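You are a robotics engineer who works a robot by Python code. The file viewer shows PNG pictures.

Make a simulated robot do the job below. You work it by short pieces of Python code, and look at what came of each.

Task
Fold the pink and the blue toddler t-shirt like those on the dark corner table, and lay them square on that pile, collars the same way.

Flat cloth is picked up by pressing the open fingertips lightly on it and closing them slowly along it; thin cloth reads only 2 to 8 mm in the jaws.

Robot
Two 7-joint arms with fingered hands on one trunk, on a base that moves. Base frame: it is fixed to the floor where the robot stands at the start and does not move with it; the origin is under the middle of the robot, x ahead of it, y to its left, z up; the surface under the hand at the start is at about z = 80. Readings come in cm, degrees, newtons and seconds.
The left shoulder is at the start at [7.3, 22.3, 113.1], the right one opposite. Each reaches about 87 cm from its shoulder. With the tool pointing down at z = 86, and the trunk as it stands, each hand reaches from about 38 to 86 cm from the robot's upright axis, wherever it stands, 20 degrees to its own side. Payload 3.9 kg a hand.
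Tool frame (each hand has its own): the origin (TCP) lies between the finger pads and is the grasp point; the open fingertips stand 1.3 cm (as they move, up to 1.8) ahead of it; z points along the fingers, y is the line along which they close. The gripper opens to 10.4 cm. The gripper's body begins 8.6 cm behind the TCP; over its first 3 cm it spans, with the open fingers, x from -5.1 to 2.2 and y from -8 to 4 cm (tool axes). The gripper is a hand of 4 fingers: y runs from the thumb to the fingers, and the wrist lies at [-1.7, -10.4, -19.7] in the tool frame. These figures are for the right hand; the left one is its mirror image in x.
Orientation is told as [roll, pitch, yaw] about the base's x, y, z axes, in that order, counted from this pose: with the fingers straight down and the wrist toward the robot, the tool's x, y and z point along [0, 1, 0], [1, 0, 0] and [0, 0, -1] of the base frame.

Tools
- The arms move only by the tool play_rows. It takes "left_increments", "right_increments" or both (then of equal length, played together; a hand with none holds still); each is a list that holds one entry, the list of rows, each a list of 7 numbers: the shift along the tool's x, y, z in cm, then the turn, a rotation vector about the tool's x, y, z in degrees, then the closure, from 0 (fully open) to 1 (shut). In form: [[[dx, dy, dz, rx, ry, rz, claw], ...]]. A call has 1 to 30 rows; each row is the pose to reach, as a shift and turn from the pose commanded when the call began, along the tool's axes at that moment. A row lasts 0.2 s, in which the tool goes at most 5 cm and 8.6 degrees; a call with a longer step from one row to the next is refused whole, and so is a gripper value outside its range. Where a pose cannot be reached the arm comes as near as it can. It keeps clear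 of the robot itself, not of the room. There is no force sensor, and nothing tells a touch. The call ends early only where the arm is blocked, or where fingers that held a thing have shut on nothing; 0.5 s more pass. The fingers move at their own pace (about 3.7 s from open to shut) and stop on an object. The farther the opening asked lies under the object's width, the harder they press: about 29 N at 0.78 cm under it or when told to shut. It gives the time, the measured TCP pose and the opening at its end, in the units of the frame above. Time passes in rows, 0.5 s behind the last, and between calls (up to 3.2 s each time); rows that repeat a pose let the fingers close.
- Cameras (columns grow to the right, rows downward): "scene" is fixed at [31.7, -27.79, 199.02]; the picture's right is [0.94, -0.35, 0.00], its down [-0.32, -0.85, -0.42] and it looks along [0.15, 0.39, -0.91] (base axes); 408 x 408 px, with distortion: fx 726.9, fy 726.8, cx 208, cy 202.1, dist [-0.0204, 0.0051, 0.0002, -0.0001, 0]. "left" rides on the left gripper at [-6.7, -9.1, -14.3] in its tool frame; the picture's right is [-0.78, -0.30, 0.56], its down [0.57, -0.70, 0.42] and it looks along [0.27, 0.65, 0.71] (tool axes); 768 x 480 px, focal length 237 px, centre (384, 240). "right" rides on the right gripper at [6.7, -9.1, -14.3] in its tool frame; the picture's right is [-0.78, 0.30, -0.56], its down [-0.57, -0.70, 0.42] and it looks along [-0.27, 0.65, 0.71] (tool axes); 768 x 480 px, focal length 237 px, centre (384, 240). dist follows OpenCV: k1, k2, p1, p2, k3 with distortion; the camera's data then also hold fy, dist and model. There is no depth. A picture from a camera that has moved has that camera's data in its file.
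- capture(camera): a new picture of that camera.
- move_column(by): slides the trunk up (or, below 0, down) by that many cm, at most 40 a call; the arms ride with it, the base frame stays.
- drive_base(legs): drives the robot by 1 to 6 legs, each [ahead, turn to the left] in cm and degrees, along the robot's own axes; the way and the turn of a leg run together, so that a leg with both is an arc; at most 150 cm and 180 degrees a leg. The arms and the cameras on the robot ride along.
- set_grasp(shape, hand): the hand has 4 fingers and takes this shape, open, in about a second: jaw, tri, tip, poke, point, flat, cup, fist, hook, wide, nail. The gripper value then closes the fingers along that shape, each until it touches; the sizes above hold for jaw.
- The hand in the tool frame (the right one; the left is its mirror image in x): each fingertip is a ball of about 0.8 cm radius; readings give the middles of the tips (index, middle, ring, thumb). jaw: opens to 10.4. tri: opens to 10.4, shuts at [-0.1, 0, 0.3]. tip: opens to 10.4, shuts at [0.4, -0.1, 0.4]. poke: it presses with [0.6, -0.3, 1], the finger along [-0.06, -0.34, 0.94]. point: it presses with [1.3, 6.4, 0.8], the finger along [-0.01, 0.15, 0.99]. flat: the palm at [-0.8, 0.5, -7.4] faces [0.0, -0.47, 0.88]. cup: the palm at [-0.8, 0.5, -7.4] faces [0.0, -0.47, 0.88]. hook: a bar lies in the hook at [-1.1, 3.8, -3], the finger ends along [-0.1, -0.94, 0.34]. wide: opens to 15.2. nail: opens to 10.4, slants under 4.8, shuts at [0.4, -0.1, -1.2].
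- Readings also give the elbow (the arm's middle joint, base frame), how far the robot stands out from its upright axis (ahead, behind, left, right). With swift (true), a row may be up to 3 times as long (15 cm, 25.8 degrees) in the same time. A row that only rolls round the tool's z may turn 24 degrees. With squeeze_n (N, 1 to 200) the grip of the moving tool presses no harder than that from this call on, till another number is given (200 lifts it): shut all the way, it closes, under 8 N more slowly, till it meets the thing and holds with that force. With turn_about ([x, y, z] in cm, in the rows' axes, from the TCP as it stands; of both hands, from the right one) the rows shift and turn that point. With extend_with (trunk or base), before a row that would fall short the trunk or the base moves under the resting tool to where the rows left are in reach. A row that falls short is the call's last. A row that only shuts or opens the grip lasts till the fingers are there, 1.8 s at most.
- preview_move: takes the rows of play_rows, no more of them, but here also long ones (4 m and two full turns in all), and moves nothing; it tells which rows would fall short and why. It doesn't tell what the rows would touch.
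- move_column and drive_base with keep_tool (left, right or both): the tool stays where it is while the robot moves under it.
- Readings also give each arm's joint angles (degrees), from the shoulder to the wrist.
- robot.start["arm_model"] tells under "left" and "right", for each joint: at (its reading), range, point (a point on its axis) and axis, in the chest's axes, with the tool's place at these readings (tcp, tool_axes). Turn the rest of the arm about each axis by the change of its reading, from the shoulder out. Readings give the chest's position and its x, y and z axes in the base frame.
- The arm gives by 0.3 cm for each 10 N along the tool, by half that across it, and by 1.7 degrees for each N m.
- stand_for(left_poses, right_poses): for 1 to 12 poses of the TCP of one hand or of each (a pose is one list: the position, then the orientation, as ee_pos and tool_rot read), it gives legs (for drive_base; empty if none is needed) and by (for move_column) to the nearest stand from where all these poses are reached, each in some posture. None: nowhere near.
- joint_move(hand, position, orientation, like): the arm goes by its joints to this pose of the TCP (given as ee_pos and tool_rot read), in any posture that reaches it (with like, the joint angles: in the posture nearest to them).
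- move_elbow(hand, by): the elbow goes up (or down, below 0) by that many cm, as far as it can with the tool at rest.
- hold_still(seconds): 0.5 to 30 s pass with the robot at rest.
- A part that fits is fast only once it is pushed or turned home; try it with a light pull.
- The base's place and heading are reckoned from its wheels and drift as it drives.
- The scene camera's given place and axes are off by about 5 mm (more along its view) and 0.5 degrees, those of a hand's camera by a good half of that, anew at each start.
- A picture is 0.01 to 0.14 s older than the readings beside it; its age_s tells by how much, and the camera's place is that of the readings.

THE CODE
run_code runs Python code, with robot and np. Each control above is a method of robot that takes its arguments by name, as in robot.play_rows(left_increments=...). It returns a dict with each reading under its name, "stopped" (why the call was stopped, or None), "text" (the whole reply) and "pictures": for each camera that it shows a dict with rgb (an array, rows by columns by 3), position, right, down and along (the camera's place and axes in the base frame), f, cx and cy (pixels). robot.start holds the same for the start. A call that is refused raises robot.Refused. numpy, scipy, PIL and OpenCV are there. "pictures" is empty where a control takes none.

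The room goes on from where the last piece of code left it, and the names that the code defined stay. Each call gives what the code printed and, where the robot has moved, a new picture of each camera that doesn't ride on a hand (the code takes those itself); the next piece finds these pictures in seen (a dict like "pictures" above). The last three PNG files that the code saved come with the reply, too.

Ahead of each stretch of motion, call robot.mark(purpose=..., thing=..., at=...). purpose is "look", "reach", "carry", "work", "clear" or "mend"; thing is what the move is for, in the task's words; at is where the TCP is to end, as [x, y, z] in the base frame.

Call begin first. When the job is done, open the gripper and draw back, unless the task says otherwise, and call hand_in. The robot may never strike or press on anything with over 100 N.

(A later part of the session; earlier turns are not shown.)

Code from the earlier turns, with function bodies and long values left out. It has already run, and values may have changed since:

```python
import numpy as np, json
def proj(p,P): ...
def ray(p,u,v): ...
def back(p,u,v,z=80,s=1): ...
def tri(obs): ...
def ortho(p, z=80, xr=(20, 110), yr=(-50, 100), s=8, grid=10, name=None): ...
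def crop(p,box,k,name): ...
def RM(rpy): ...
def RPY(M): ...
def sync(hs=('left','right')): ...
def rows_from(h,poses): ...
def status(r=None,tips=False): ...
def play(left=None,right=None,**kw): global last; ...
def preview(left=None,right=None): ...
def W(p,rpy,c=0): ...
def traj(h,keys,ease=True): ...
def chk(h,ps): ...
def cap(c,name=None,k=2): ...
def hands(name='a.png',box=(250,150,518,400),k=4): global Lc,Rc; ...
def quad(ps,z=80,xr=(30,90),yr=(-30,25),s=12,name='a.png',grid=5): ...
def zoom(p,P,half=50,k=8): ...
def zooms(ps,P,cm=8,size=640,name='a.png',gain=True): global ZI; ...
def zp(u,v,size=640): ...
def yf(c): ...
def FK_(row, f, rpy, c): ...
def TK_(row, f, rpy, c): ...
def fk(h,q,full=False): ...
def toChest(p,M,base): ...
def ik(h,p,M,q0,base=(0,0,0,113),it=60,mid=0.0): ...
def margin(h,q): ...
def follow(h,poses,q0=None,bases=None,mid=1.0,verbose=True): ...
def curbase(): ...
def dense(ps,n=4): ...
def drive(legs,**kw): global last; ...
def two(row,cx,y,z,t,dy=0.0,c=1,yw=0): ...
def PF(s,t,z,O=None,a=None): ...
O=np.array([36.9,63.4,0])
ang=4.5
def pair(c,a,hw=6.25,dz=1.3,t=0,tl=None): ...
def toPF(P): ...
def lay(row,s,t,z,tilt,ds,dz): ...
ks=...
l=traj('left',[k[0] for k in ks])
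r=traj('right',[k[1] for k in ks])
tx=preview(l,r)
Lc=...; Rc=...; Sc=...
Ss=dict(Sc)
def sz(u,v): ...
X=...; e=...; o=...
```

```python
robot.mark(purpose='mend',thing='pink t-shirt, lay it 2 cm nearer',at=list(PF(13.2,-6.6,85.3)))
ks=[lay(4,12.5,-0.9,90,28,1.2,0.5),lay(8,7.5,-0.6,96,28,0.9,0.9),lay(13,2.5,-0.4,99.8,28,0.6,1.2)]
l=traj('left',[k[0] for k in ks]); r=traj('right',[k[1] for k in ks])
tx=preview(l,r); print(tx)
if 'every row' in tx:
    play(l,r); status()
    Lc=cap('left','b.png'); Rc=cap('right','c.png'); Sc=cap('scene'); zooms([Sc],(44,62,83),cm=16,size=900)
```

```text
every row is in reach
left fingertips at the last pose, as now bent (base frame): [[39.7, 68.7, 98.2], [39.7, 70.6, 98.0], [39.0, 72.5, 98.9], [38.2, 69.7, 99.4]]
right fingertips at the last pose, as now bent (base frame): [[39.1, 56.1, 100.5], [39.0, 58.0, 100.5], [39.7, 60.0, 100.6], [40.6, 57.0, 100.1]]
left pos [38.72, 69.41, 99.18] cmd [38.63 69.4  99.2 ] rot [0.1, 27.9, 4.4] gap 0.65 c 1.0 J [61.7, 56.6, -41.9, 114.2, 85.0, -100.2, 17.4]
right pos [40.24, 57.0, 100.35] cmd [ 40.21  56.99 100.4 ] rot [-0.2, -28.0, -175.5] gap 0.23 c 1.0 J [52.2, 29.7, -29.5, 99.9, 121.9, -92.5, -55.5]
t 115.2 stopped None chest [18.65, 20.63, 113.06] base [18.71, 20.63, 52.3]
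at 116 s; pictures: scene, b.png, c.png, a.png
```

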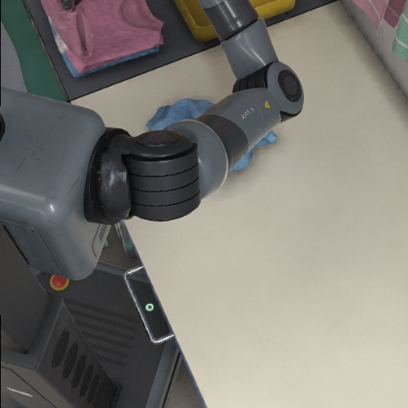

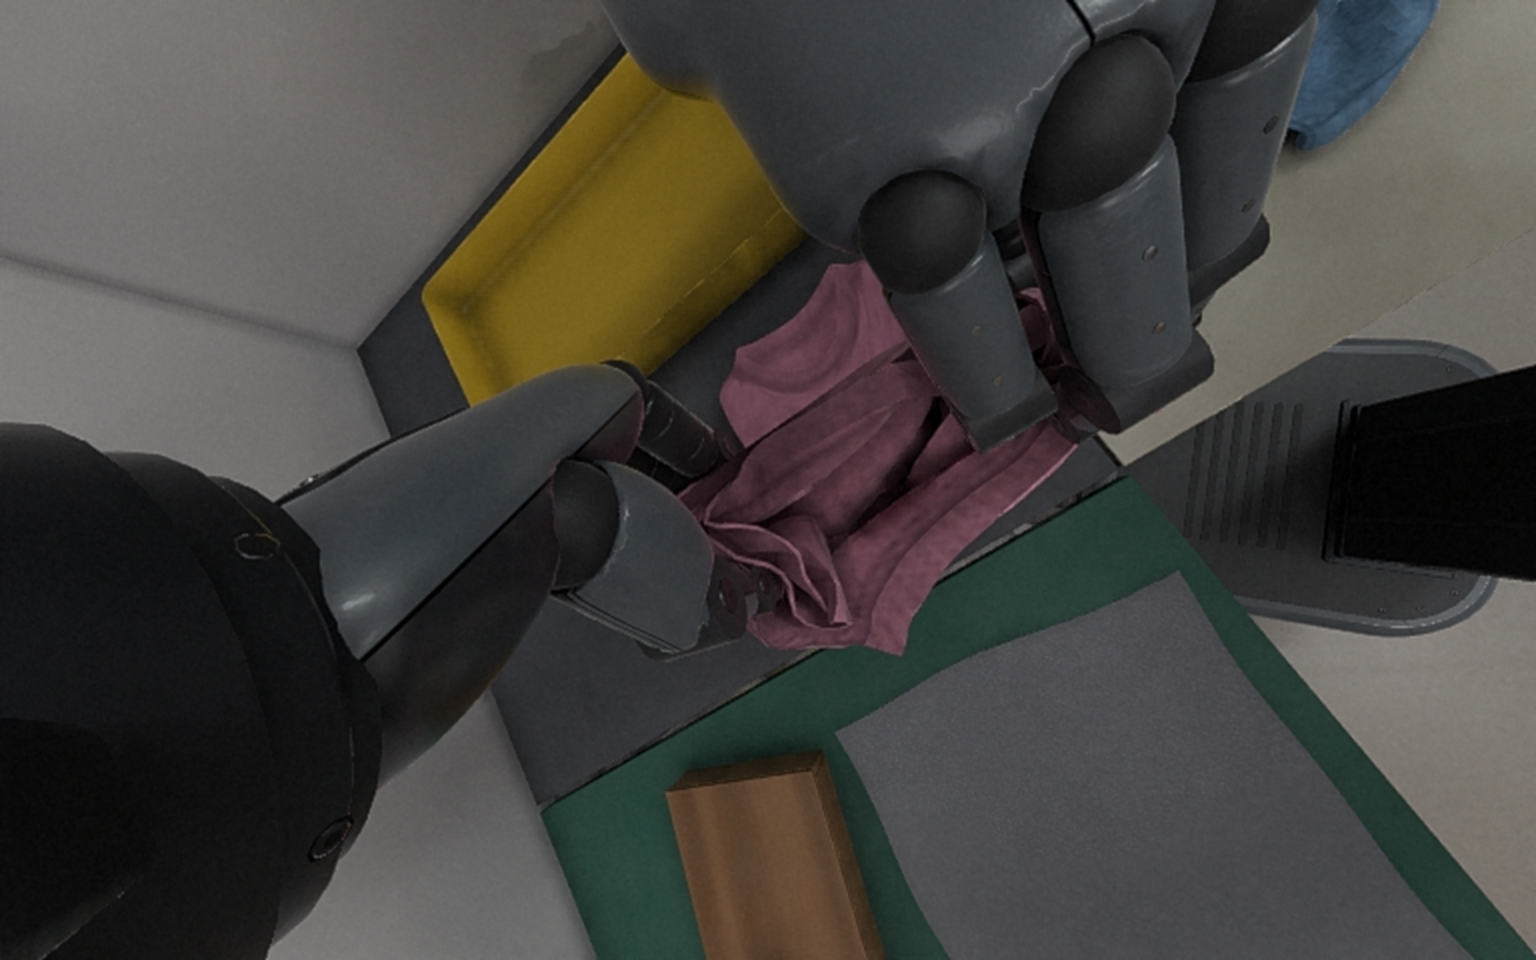

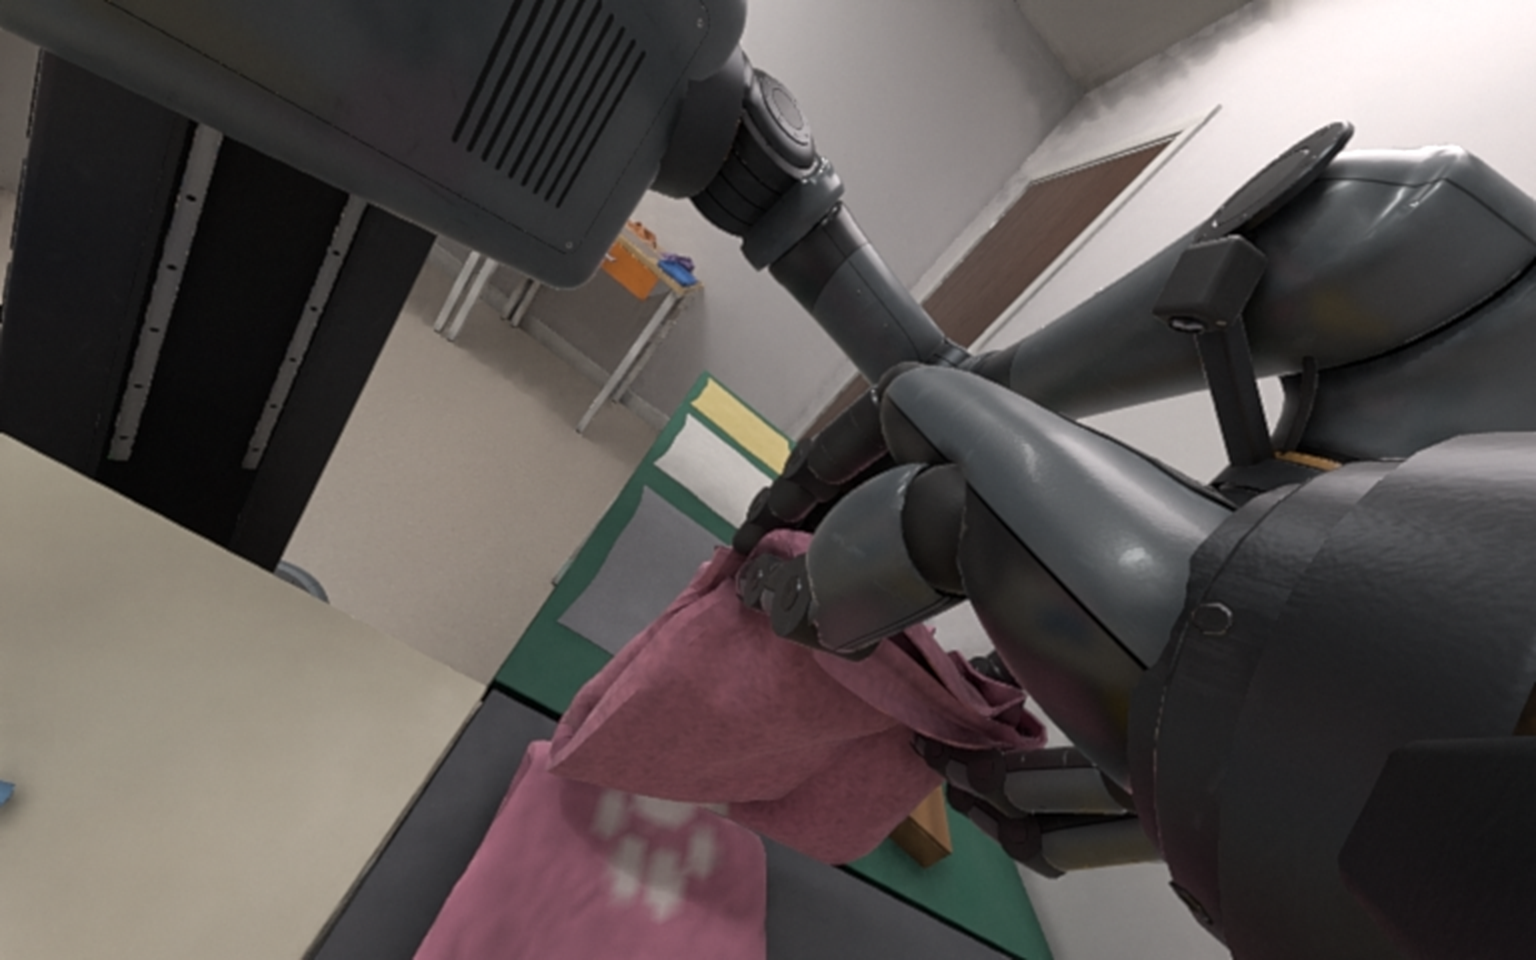

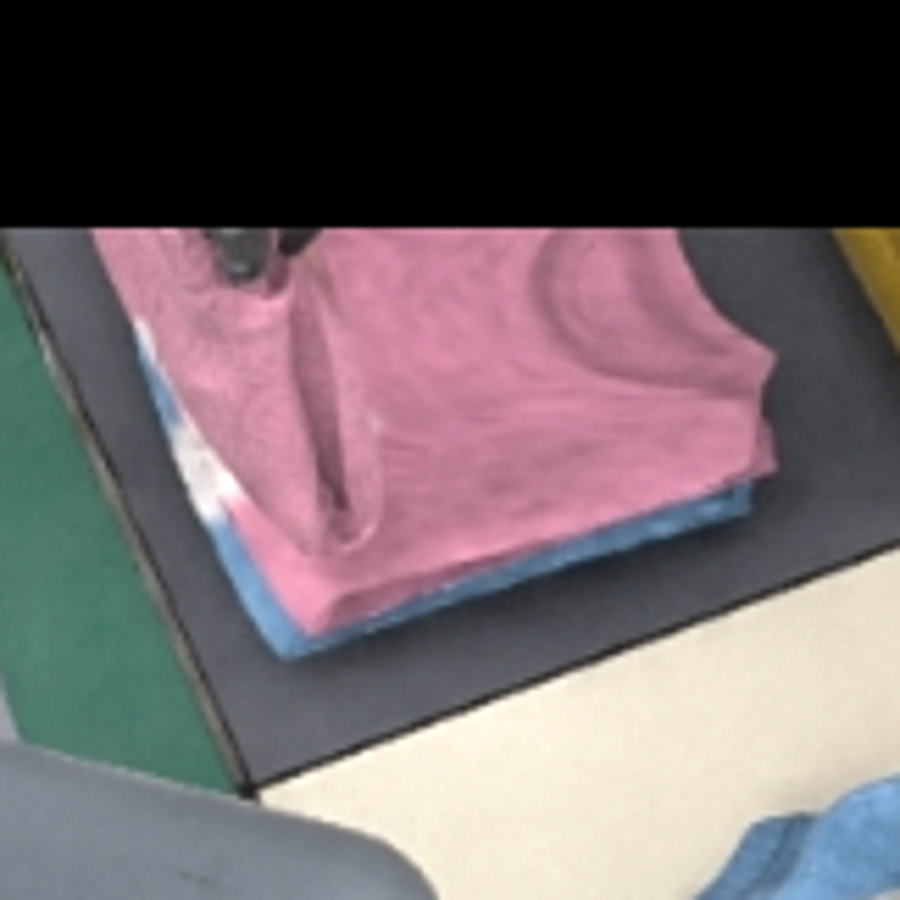

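```python
X,e=tri([(Rc,550/2,768/2),sz(345,552)]); b=toPF(X); print(b,e, toPF(back(Rc,840,865,X[2],2)))
s0=2.5-b[0]+0.0; z0=99.8-(b[2]-82.9)
print(s0,z0)
ks=[lay(4,s0,-0.6,z0+0.8,28,0.6,1.2),lay(7,s0+1.0,-0.6,z0-0.6,28,0.6,1.2),lay(12,5.3,-0.5,z0-2.6,28,0.7,1.0),lay(16,9.4,-0.4,91.3,28,0.9,0.8),lay(20,11.9,-0.3,87.5,28,1.2,0.4),lay(24,12.6,-0.3,85.4,28,1.3,0)]
l=traj('left',[k[0] for k in ks]); r=traj('right',[k[1] for k in ks])
print(chk('left',l),chk('right',r)); tx=preview(l,r); print(tx)
if 'every row' in tx and -3<s0<3 and 95<z0<99.5:
    play(l,r); status()
    Lc=cap('left','b.png'); Rc=cap('right','c.png'); Sc=cap('scene'); zooms([Sc],(44,62,83),cm=16,size=900)
```

```text
[ 2.7 -7.6 84.9] [np.float64(0.12), np.float64(0.12)] [ 0.6 12.  84.9]
-0.20000000000000018 97.8
(np.float64(1.49), np.float64(0.0)) (np.float64(1.56), np.float64(0.0))
every row is in reach
left fingertips at the last pose, as now bent (base frame): [[49.4, 69.6, 84.4], [49.4, 71.5, 84.2], [48.7, 73.3, 85.0], [47.9, 70.5, 85.6]]
right fingertips at the last pose, as now bent (base frame): [[49.5, 57.0, 85.5], [49.4, 58.9, 85.5], [50.1, 60.9, 85.6], [51.0, 57.9, 85.1]]
left pos [48.34, 70.26, 85.48] cmd [48.35 70.27 85.4 ] rot [0.4, 28.0, 4.5] gap 0.65 c 1.0 J [61.2, 37.7, -56.9, 92.0, 68.7, -87.1, 12.4]
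right pos [50.66, 57.89, 85.53] cmd [50.62 57.91 85.4 ] rot [-0.1, -27.9, -175.5] gap 0.23 c 1.0 J [47.5, 28.5, -33.1, 75.8, 115.1, -101.7, -81.9]
t 121.2 stopped None chest [18.59, 20.58, 113.12] base [18.71, 20.63, 52.3]
at 121 s; pictures: scene, b.png, c.png, a.png
```

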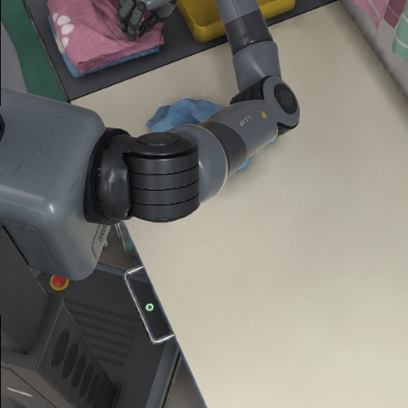

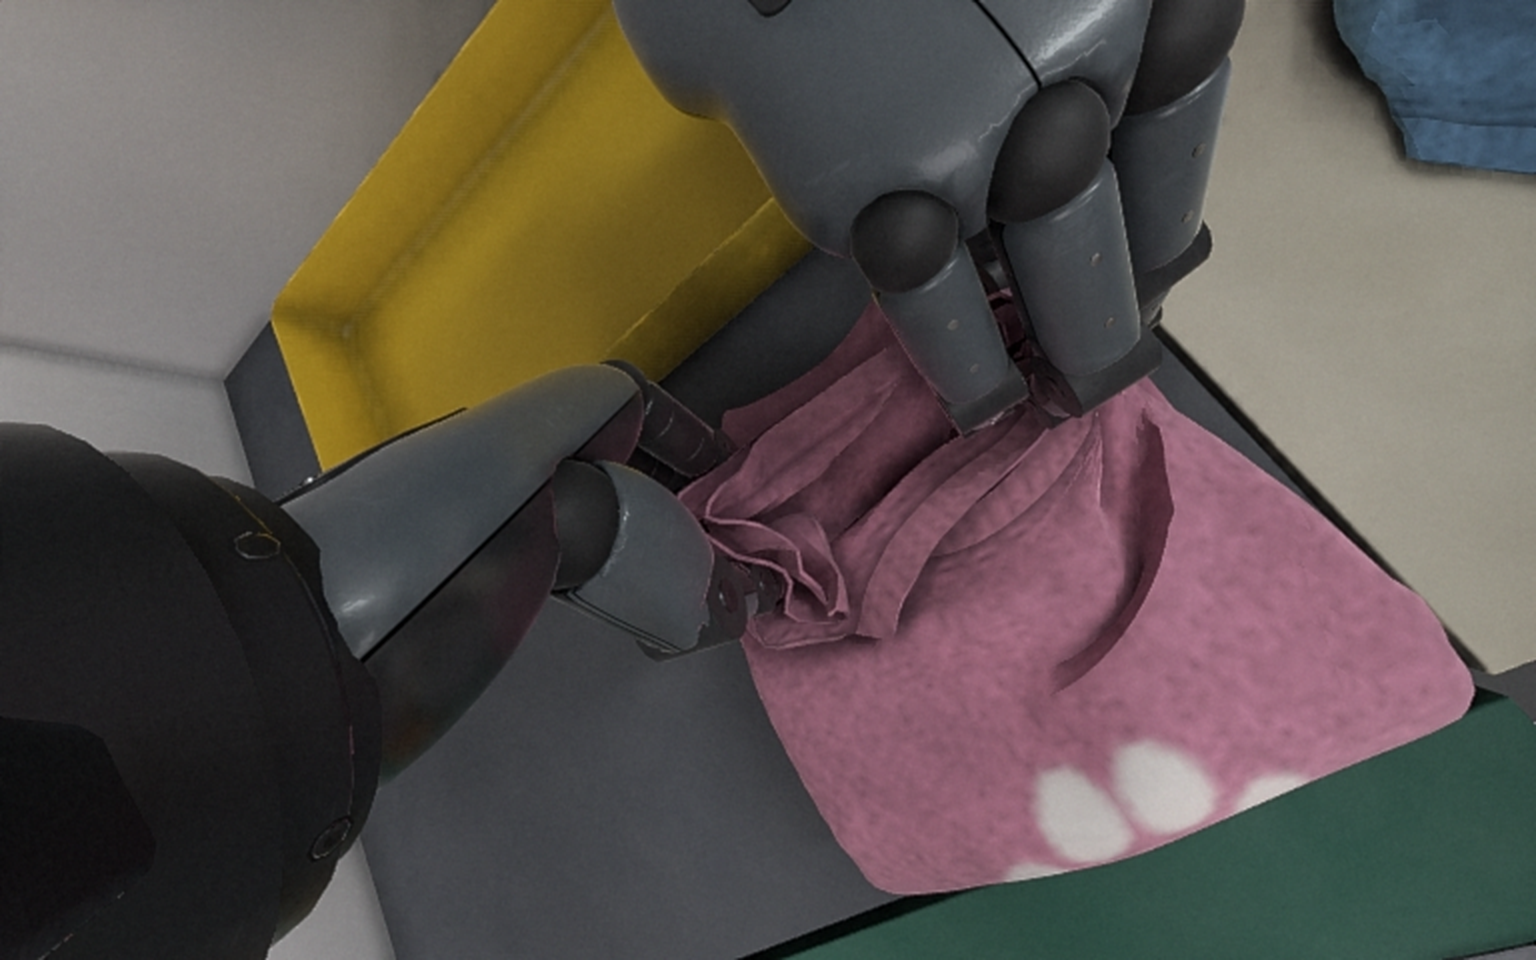

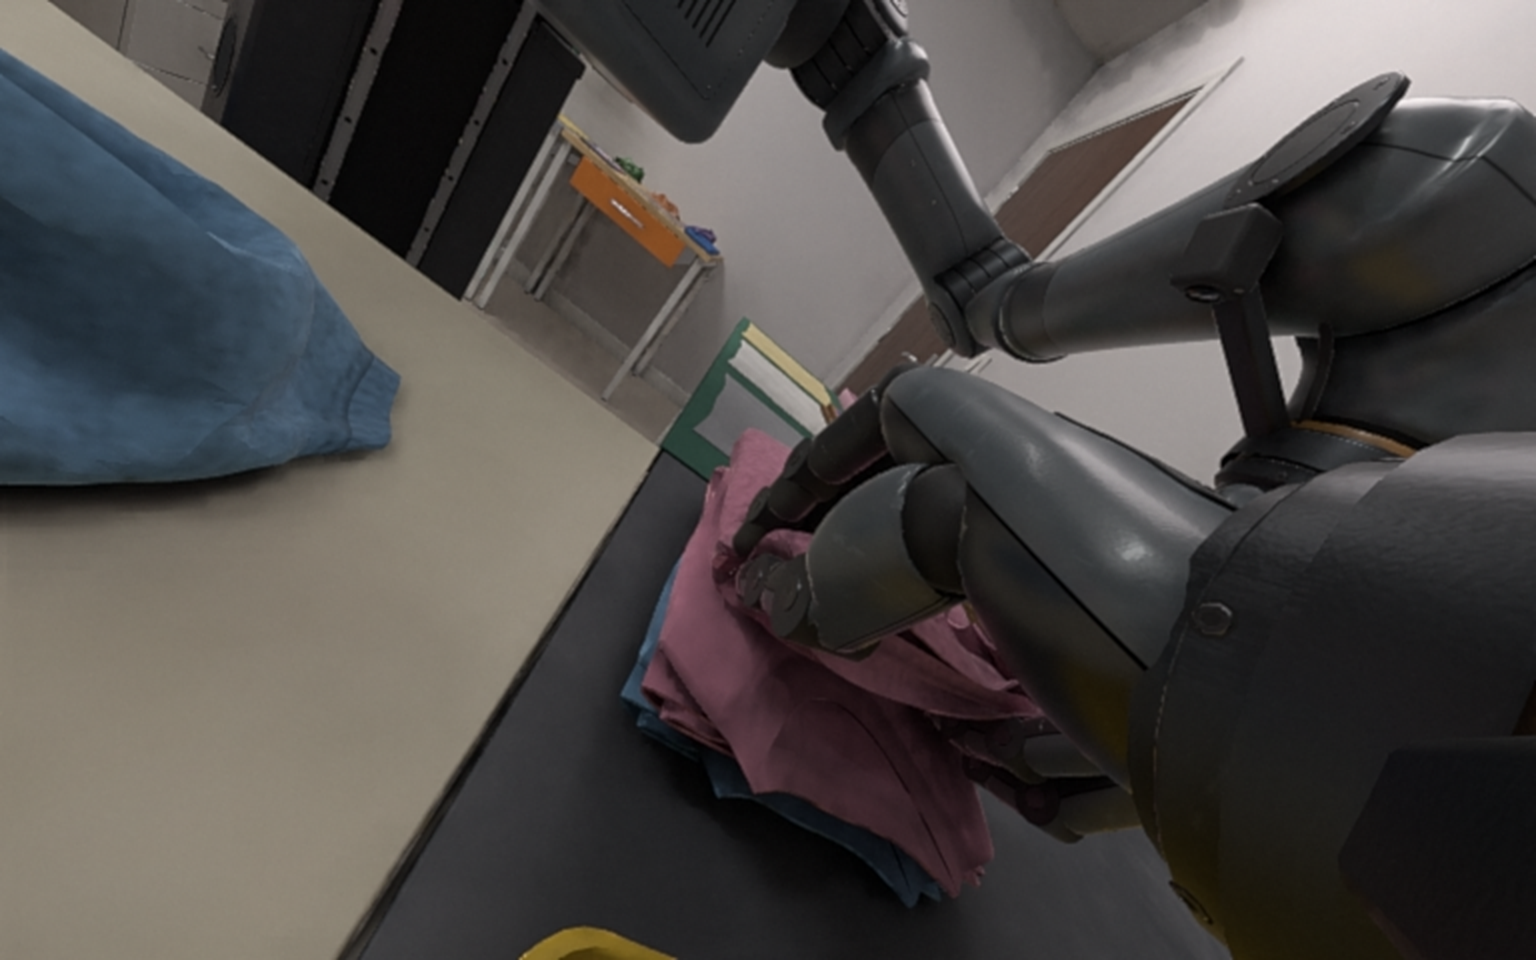

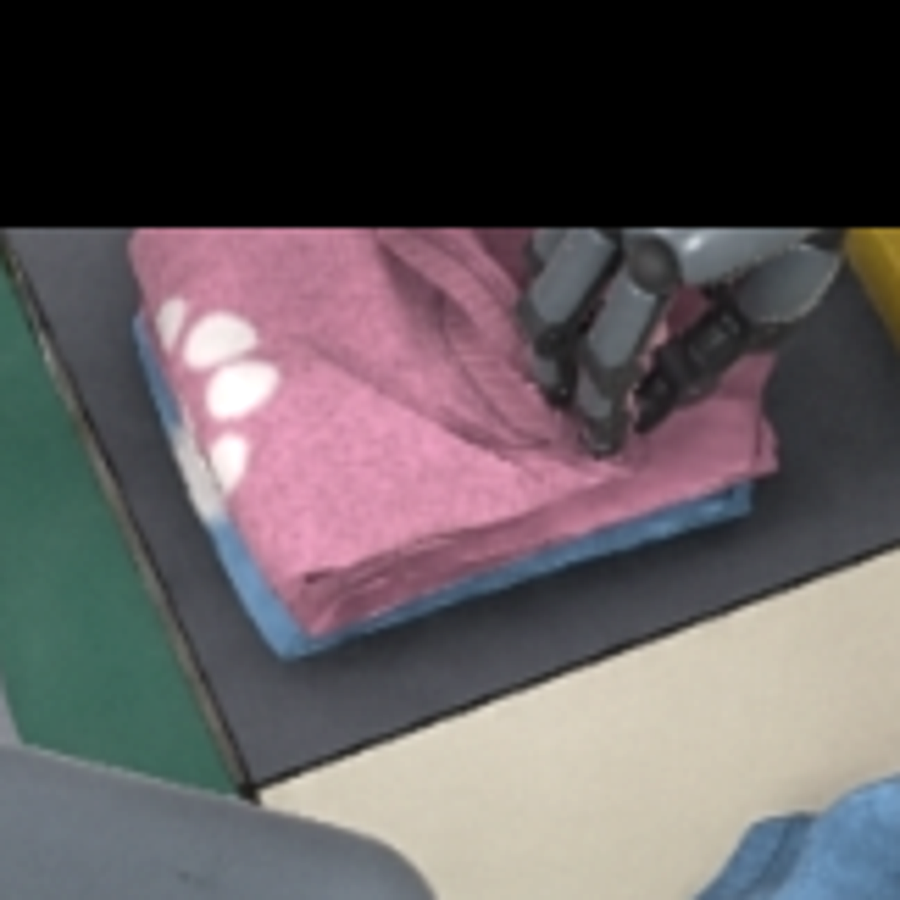

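```python
A=ang
l=traj('left',[TK_(5,PF(10.8,5.9,86.3),(0,15,A),0.68),TK_(10,PF(12.5,5.7,86.0),(0,-10,A),0.62),TK_(18,PF(18.5,5.7,85.7),(0,-12,A),0.62),TK_(24,PF(17,7,93),(0,0,A),0.62)])
r=traj('right',[FK_(5,PF(11.8,-6.5,86.2),(0,-15,A+180),0.68),FK_(10,PF(13.3,-6.5,85.9),(0,10,A+180),0.62),FK_(18,PF(19,-6.5,85.6),(0,12,A+180),0.62),FK_(24,PF(17.5,-13,94),(0,0,A+165),0.62)])
robot.mark(purpose='clear',thing='pink t-shirt on the pile',at=list(l[-1][0]))
print(chk('left',l),chk('right',r)); tx=preview(l,r); print(tx)
if 'every row' in tx:
    play(l,r); status()
    Lc=cap('left','b.png'); Rc=cap('right','c.png'); Sc=cap('scene'); zooms([Sc],(44,62,83),cm=16,size=900)
```

```text
(np.float64(1.68), np.float64(6.46)) (np.float64(2.59), np.float64(6.46))
every row is in reach
left fingertips at the last pose, as now bent (base frame): [[57.5, 71.2, 92.9], [57.6, 73.2, 92.8], [56.6, 75.0, 93.3], [55.6, 72.2, 93.3]]
right fingertips at the last pose, as now bent (base frame): [[56.9, 50.7, 93.9], [57.3, 52.6, 94.0], [58.3, 54.3, 94.4], [58.6, 51.2, 94.3]]
left pos [56.12, 71.92, 93.26] cmd [56.08 71.93 93.3 ] rot [0.0, 0.0, 4.2] gap 3.86 c 0.62 J [58.7, 40.3, -47.8, 97.3, 63.9, -67.8, 12.0]
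right pos [58.15, 51.23, 94.44] cmd [58.11 51.31 94.4 ] rot [-0.2, 0.0, 169.3] gap 3.88 c 0.62 J [45.4, 52.2, -27.5, 109.3, 107.3, -96.6, -56.7]
t 126.5 stopped None chest [18.63, 20.64, 113.04] base [18.71, 20.63, 52.3]
at 126 s; pictures: scene, b.png, c.png, a.png
```

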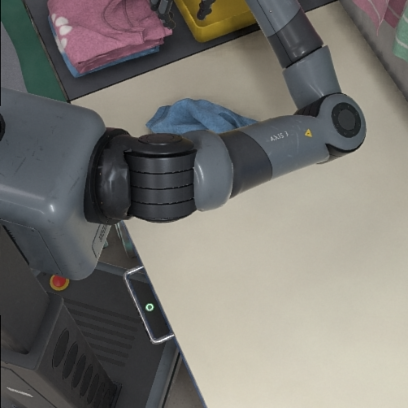

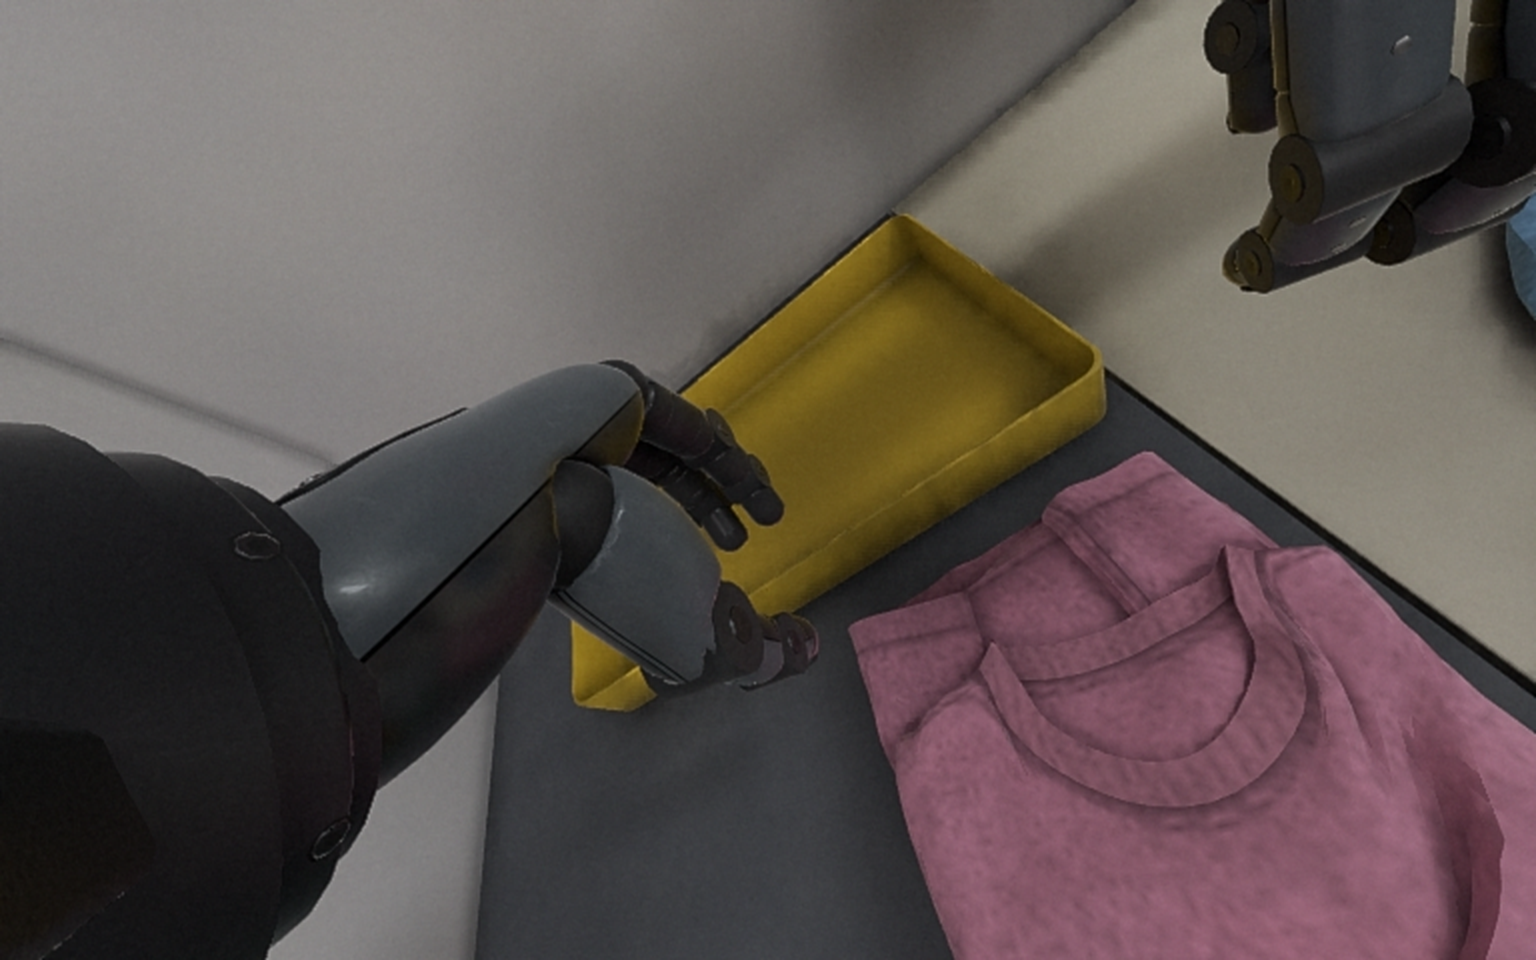

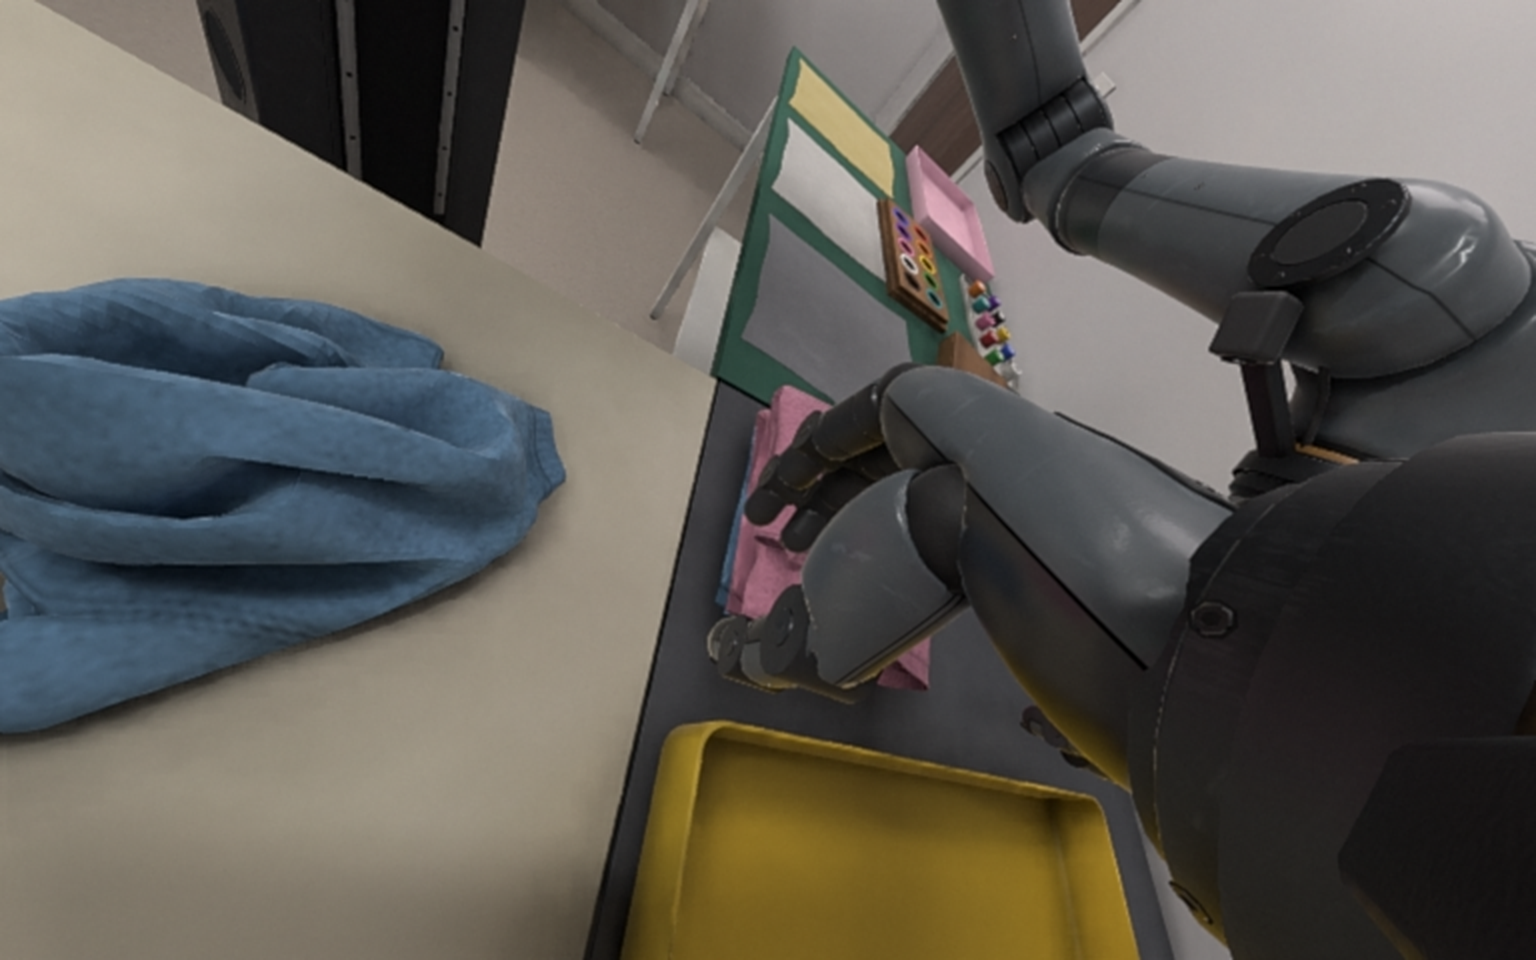

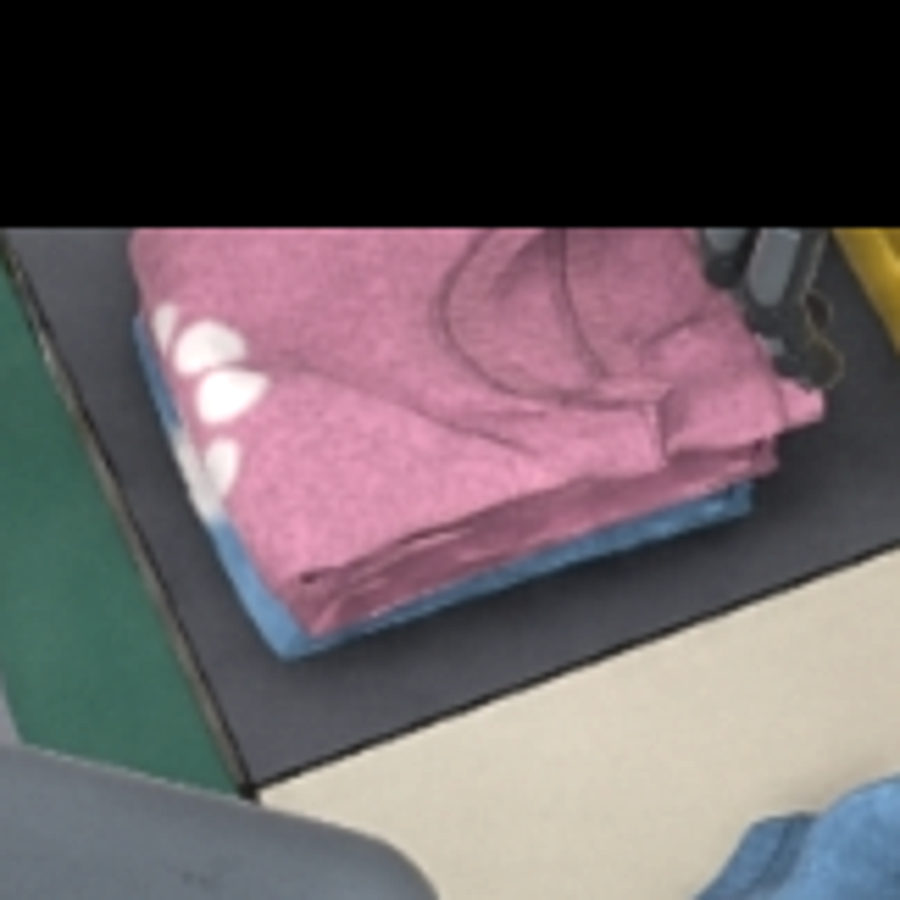

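```python
for nm,o in {'collar R':[(Lc,1226/2,547/2),sz(668,385)],'shoulder R':[(Lc,1322/2,547/2),sz(665,462)],'hem R':[(Lc,1150/2,452/2),sz(823,415)],'neck':[(Lc,1225/2,803/2),sz(443,300)],'wrinkle':[(Lc,1500/2,840/2),sz(400,402)],'hem L':[(Lc,849/2,627/2),(Rc,929/2,688/2)]}.items():
    X,e=tri(o); print(nm,toPF(X),e)
for z in (84,85,86): print(z,'collar L',toPF(back(Lc,991,640,z,2)),'shoulder L',toPF(back(Lc,895,760,z,2)))
quad([Lc,Ss],z=84.5,xr=(32,64),yr=(48,80),s=25)
```

```text
collar R [15.2 -6.4 85.5] [np.float64(0.15), np.float64(0.15)]
shoulder R [14.1 -8.7 84.6] [np.float64(0.14), np.float64(0.14)]
hem R [20.4 -8.1 83.1] [np.float64(0.04), np.float64(0.04)]
neck [ 9.3 -0.9 87.1] [np.float64(0.1), np.float64(0.1)]
wrinkle [ 6.7 -4.8 87.5] [np.float64(0.37), np.float64(0.37)]
hem L [19.8  7.7 84.3] [np.float64(0.39), np.float64(0.39)]
84 collar L [16.4  2.3 84. ] shoulder L [14.   8.7 84. ]
85 collar L [16.2  2.2 85. ] shoulder L [13.9  8.3 85. ]
86 collar L [16.   2.1 86. ] shoulder L [13.7  8.  86. ]
at 126 s; pictures: a.png
```

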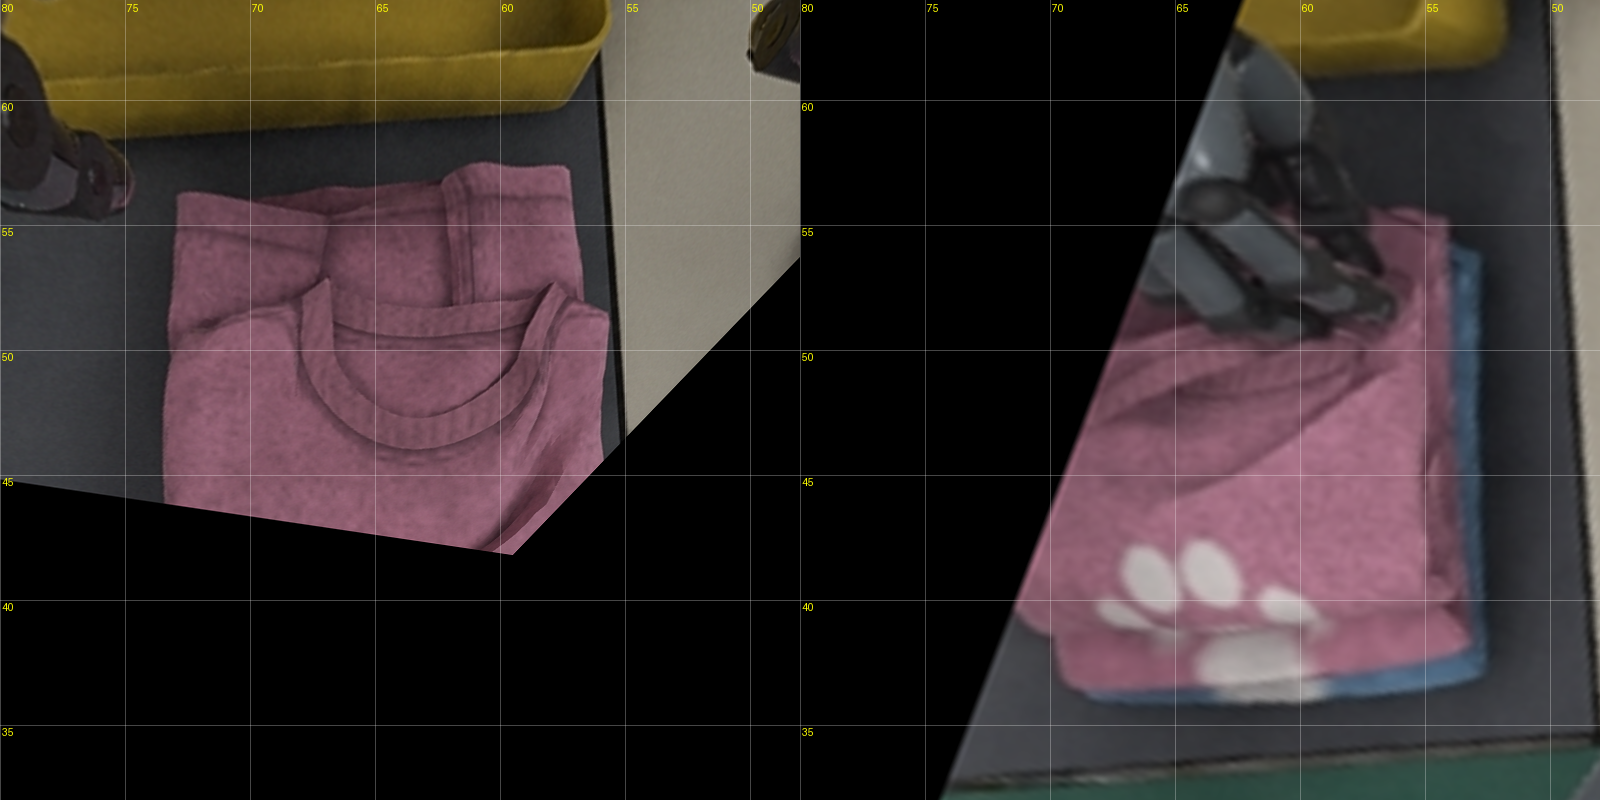

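```python
robot.mark(purpose='mend',thing='pink t-shirt, draw the collar up to the hem',at=list(PF(15,4,85.8)))
l=traj('left',[(8,PF(10.5,4.2,89),(0,0,A),0.88),(12,PF(10.5,4.2,86.1),(0,0,A),0.9),(18,PF(12.7,4.5,85.9),(0,0,A),0.9)])
r=traj('right',[(8,PF(12,-7.3,89),(0,0,A+180),0.88),(12,PF(12,-7.3,85.9),(0,0,A+180),0.9),(18,PF(14.2,-7.2,85.6),(0,0,A+180),0.9)])
print(chk('left',l),chk('right',r)); tx=preview(l,r); print(tx)
if 'every row' in tx:
    play(l,r); status()
    Lc=cap('left','b.png'); Rc=cap('right','c.png'); Sc=cap('scene'); zooms([Sc],(44,62,83),cm=16,size=900)
```

```text
(np.float64(1.91), np.float64(0.0)) (np.float64(2.1), np.float64(2.75))
every row is in reach
left fingertips at the last pose, as now bent (base frame): [[52.0, 68.2, 85.5], [51.8, 70.2, 85.5], [51.8, 72.3, 85.9], [46.3, 68.7, 85.6]]
right fingertips at the last pose, as now bent (base frame): [[49.1, 56.2, 85.2], [48.9, 58.2, 85.2], [48.6, 60.3, 85.6], [54.5, 57.5, 85.3]]
left pos [49.25, 68.9, 85.92] cmd [49.21 68.88 85.9 ] rot [0.0, -0.1, 4.2] gap 1.12 c 0.9 J [43.6, 48.9, -49.0, 112.7, 55.9, -62.0, 15.8]
right pos [51.58, 57.29, 85.65] cmd [51.62 57.34 85.6 ] rot [0.0, 0.0, -175.5] gap 0.72 c 0.9 J [50.4, 35.7, -42.1, 96.3, 97.9, -95.6, -70.2]
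t 130.4 stopped None chest [18.58, 20.6, 113.16] base [18.71, 20.63, 52.3]
at 132 s; pictures: scene, b.png, c.png, a.png
```

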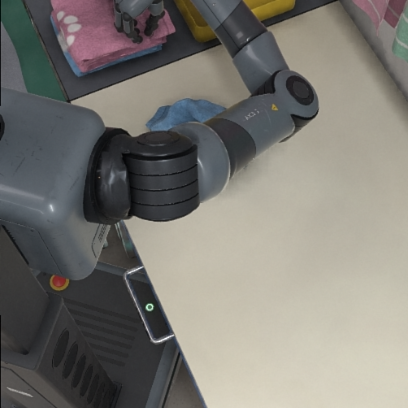

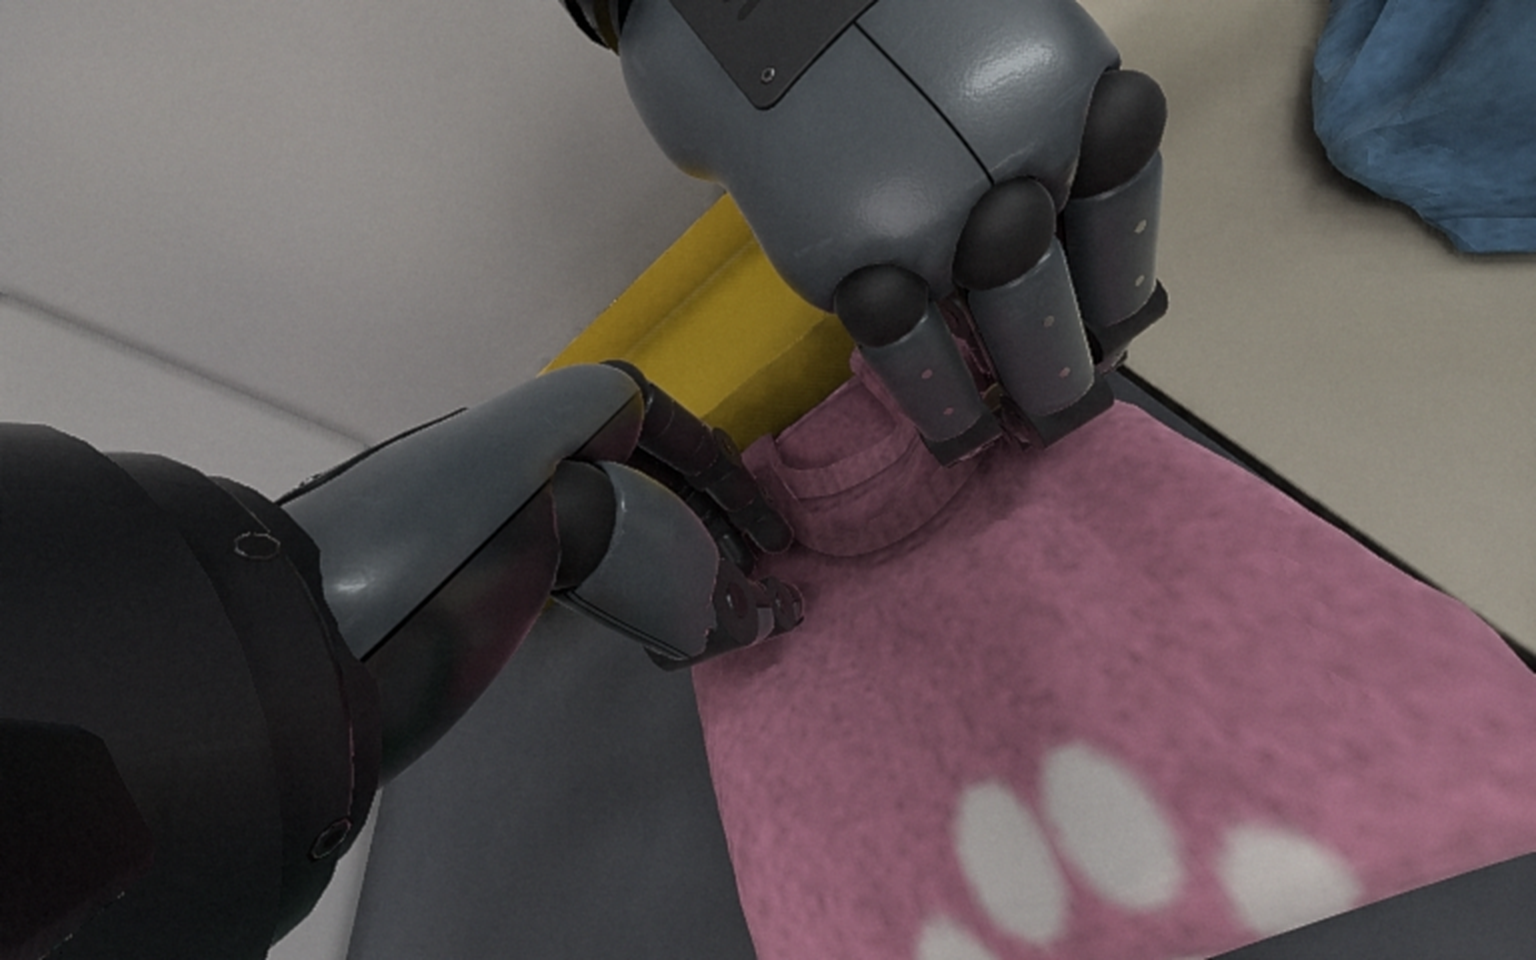

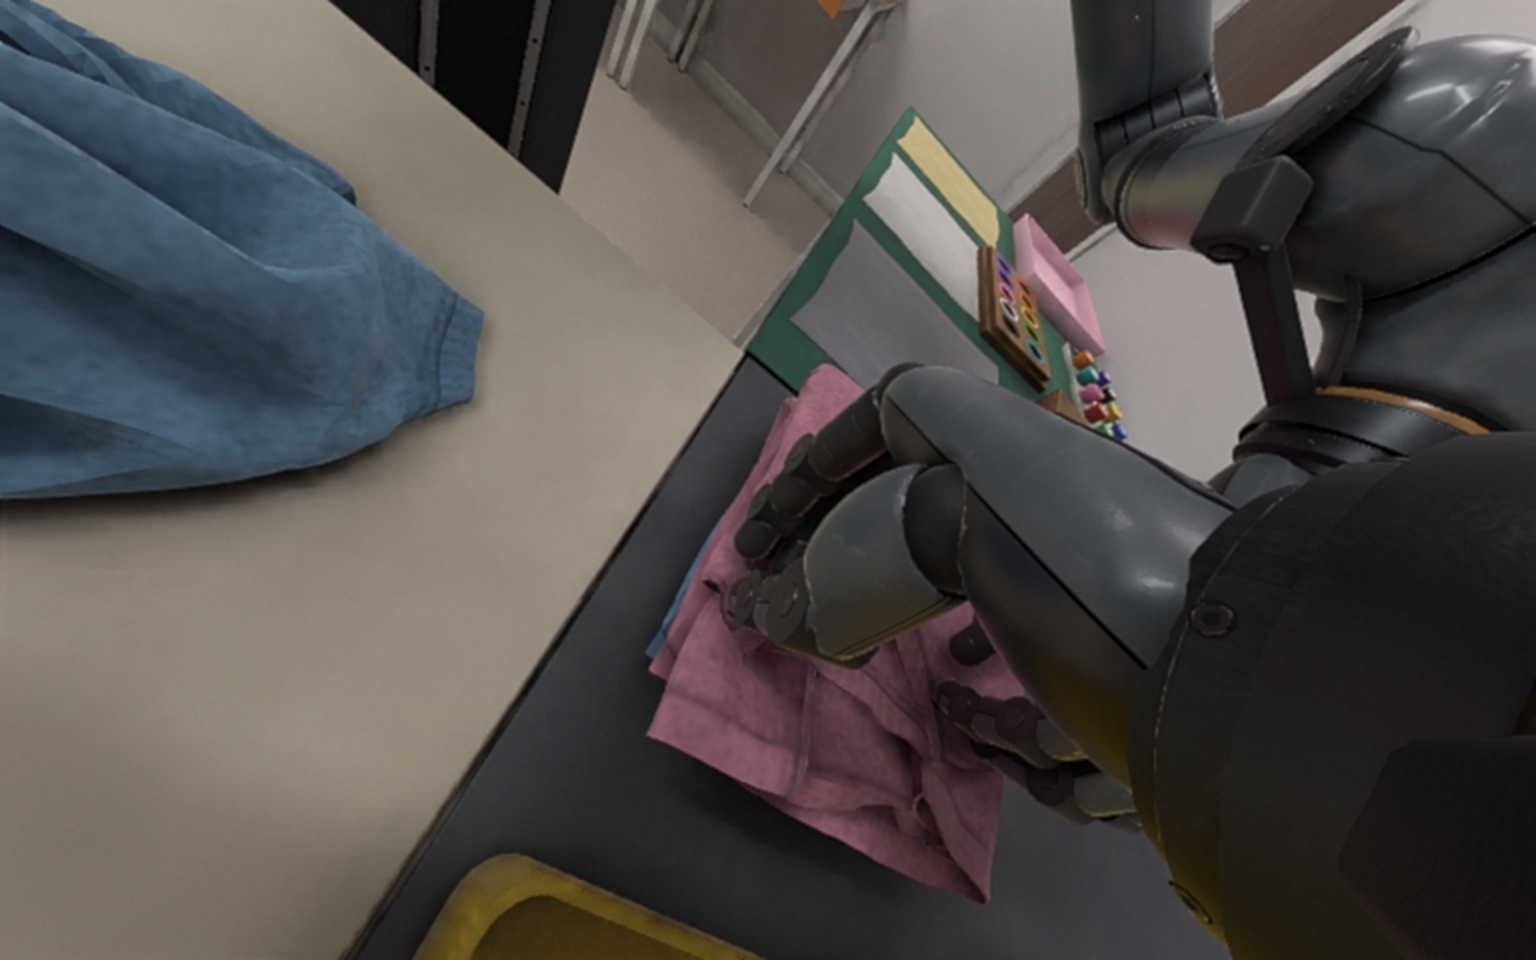

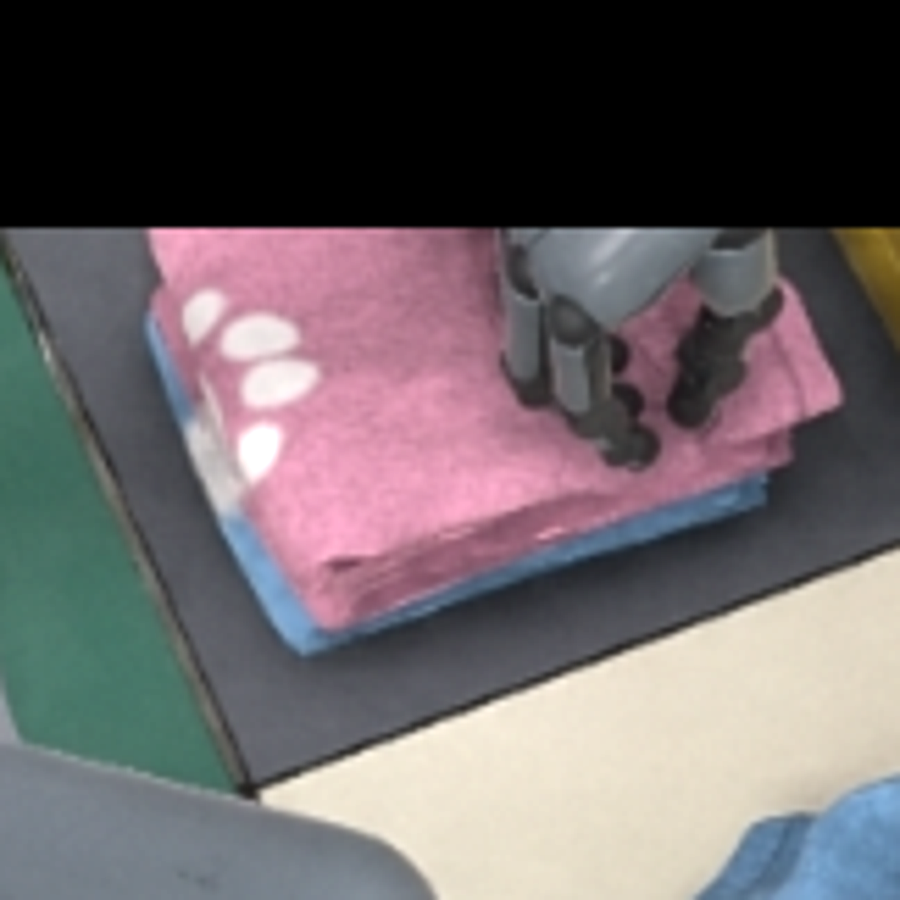

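```python
zooms([Lc,Rc],PF(17,-1,84.5),cm=9,size=900,name='a.png')
```

```text
at 132 s; pictures: a.png
```

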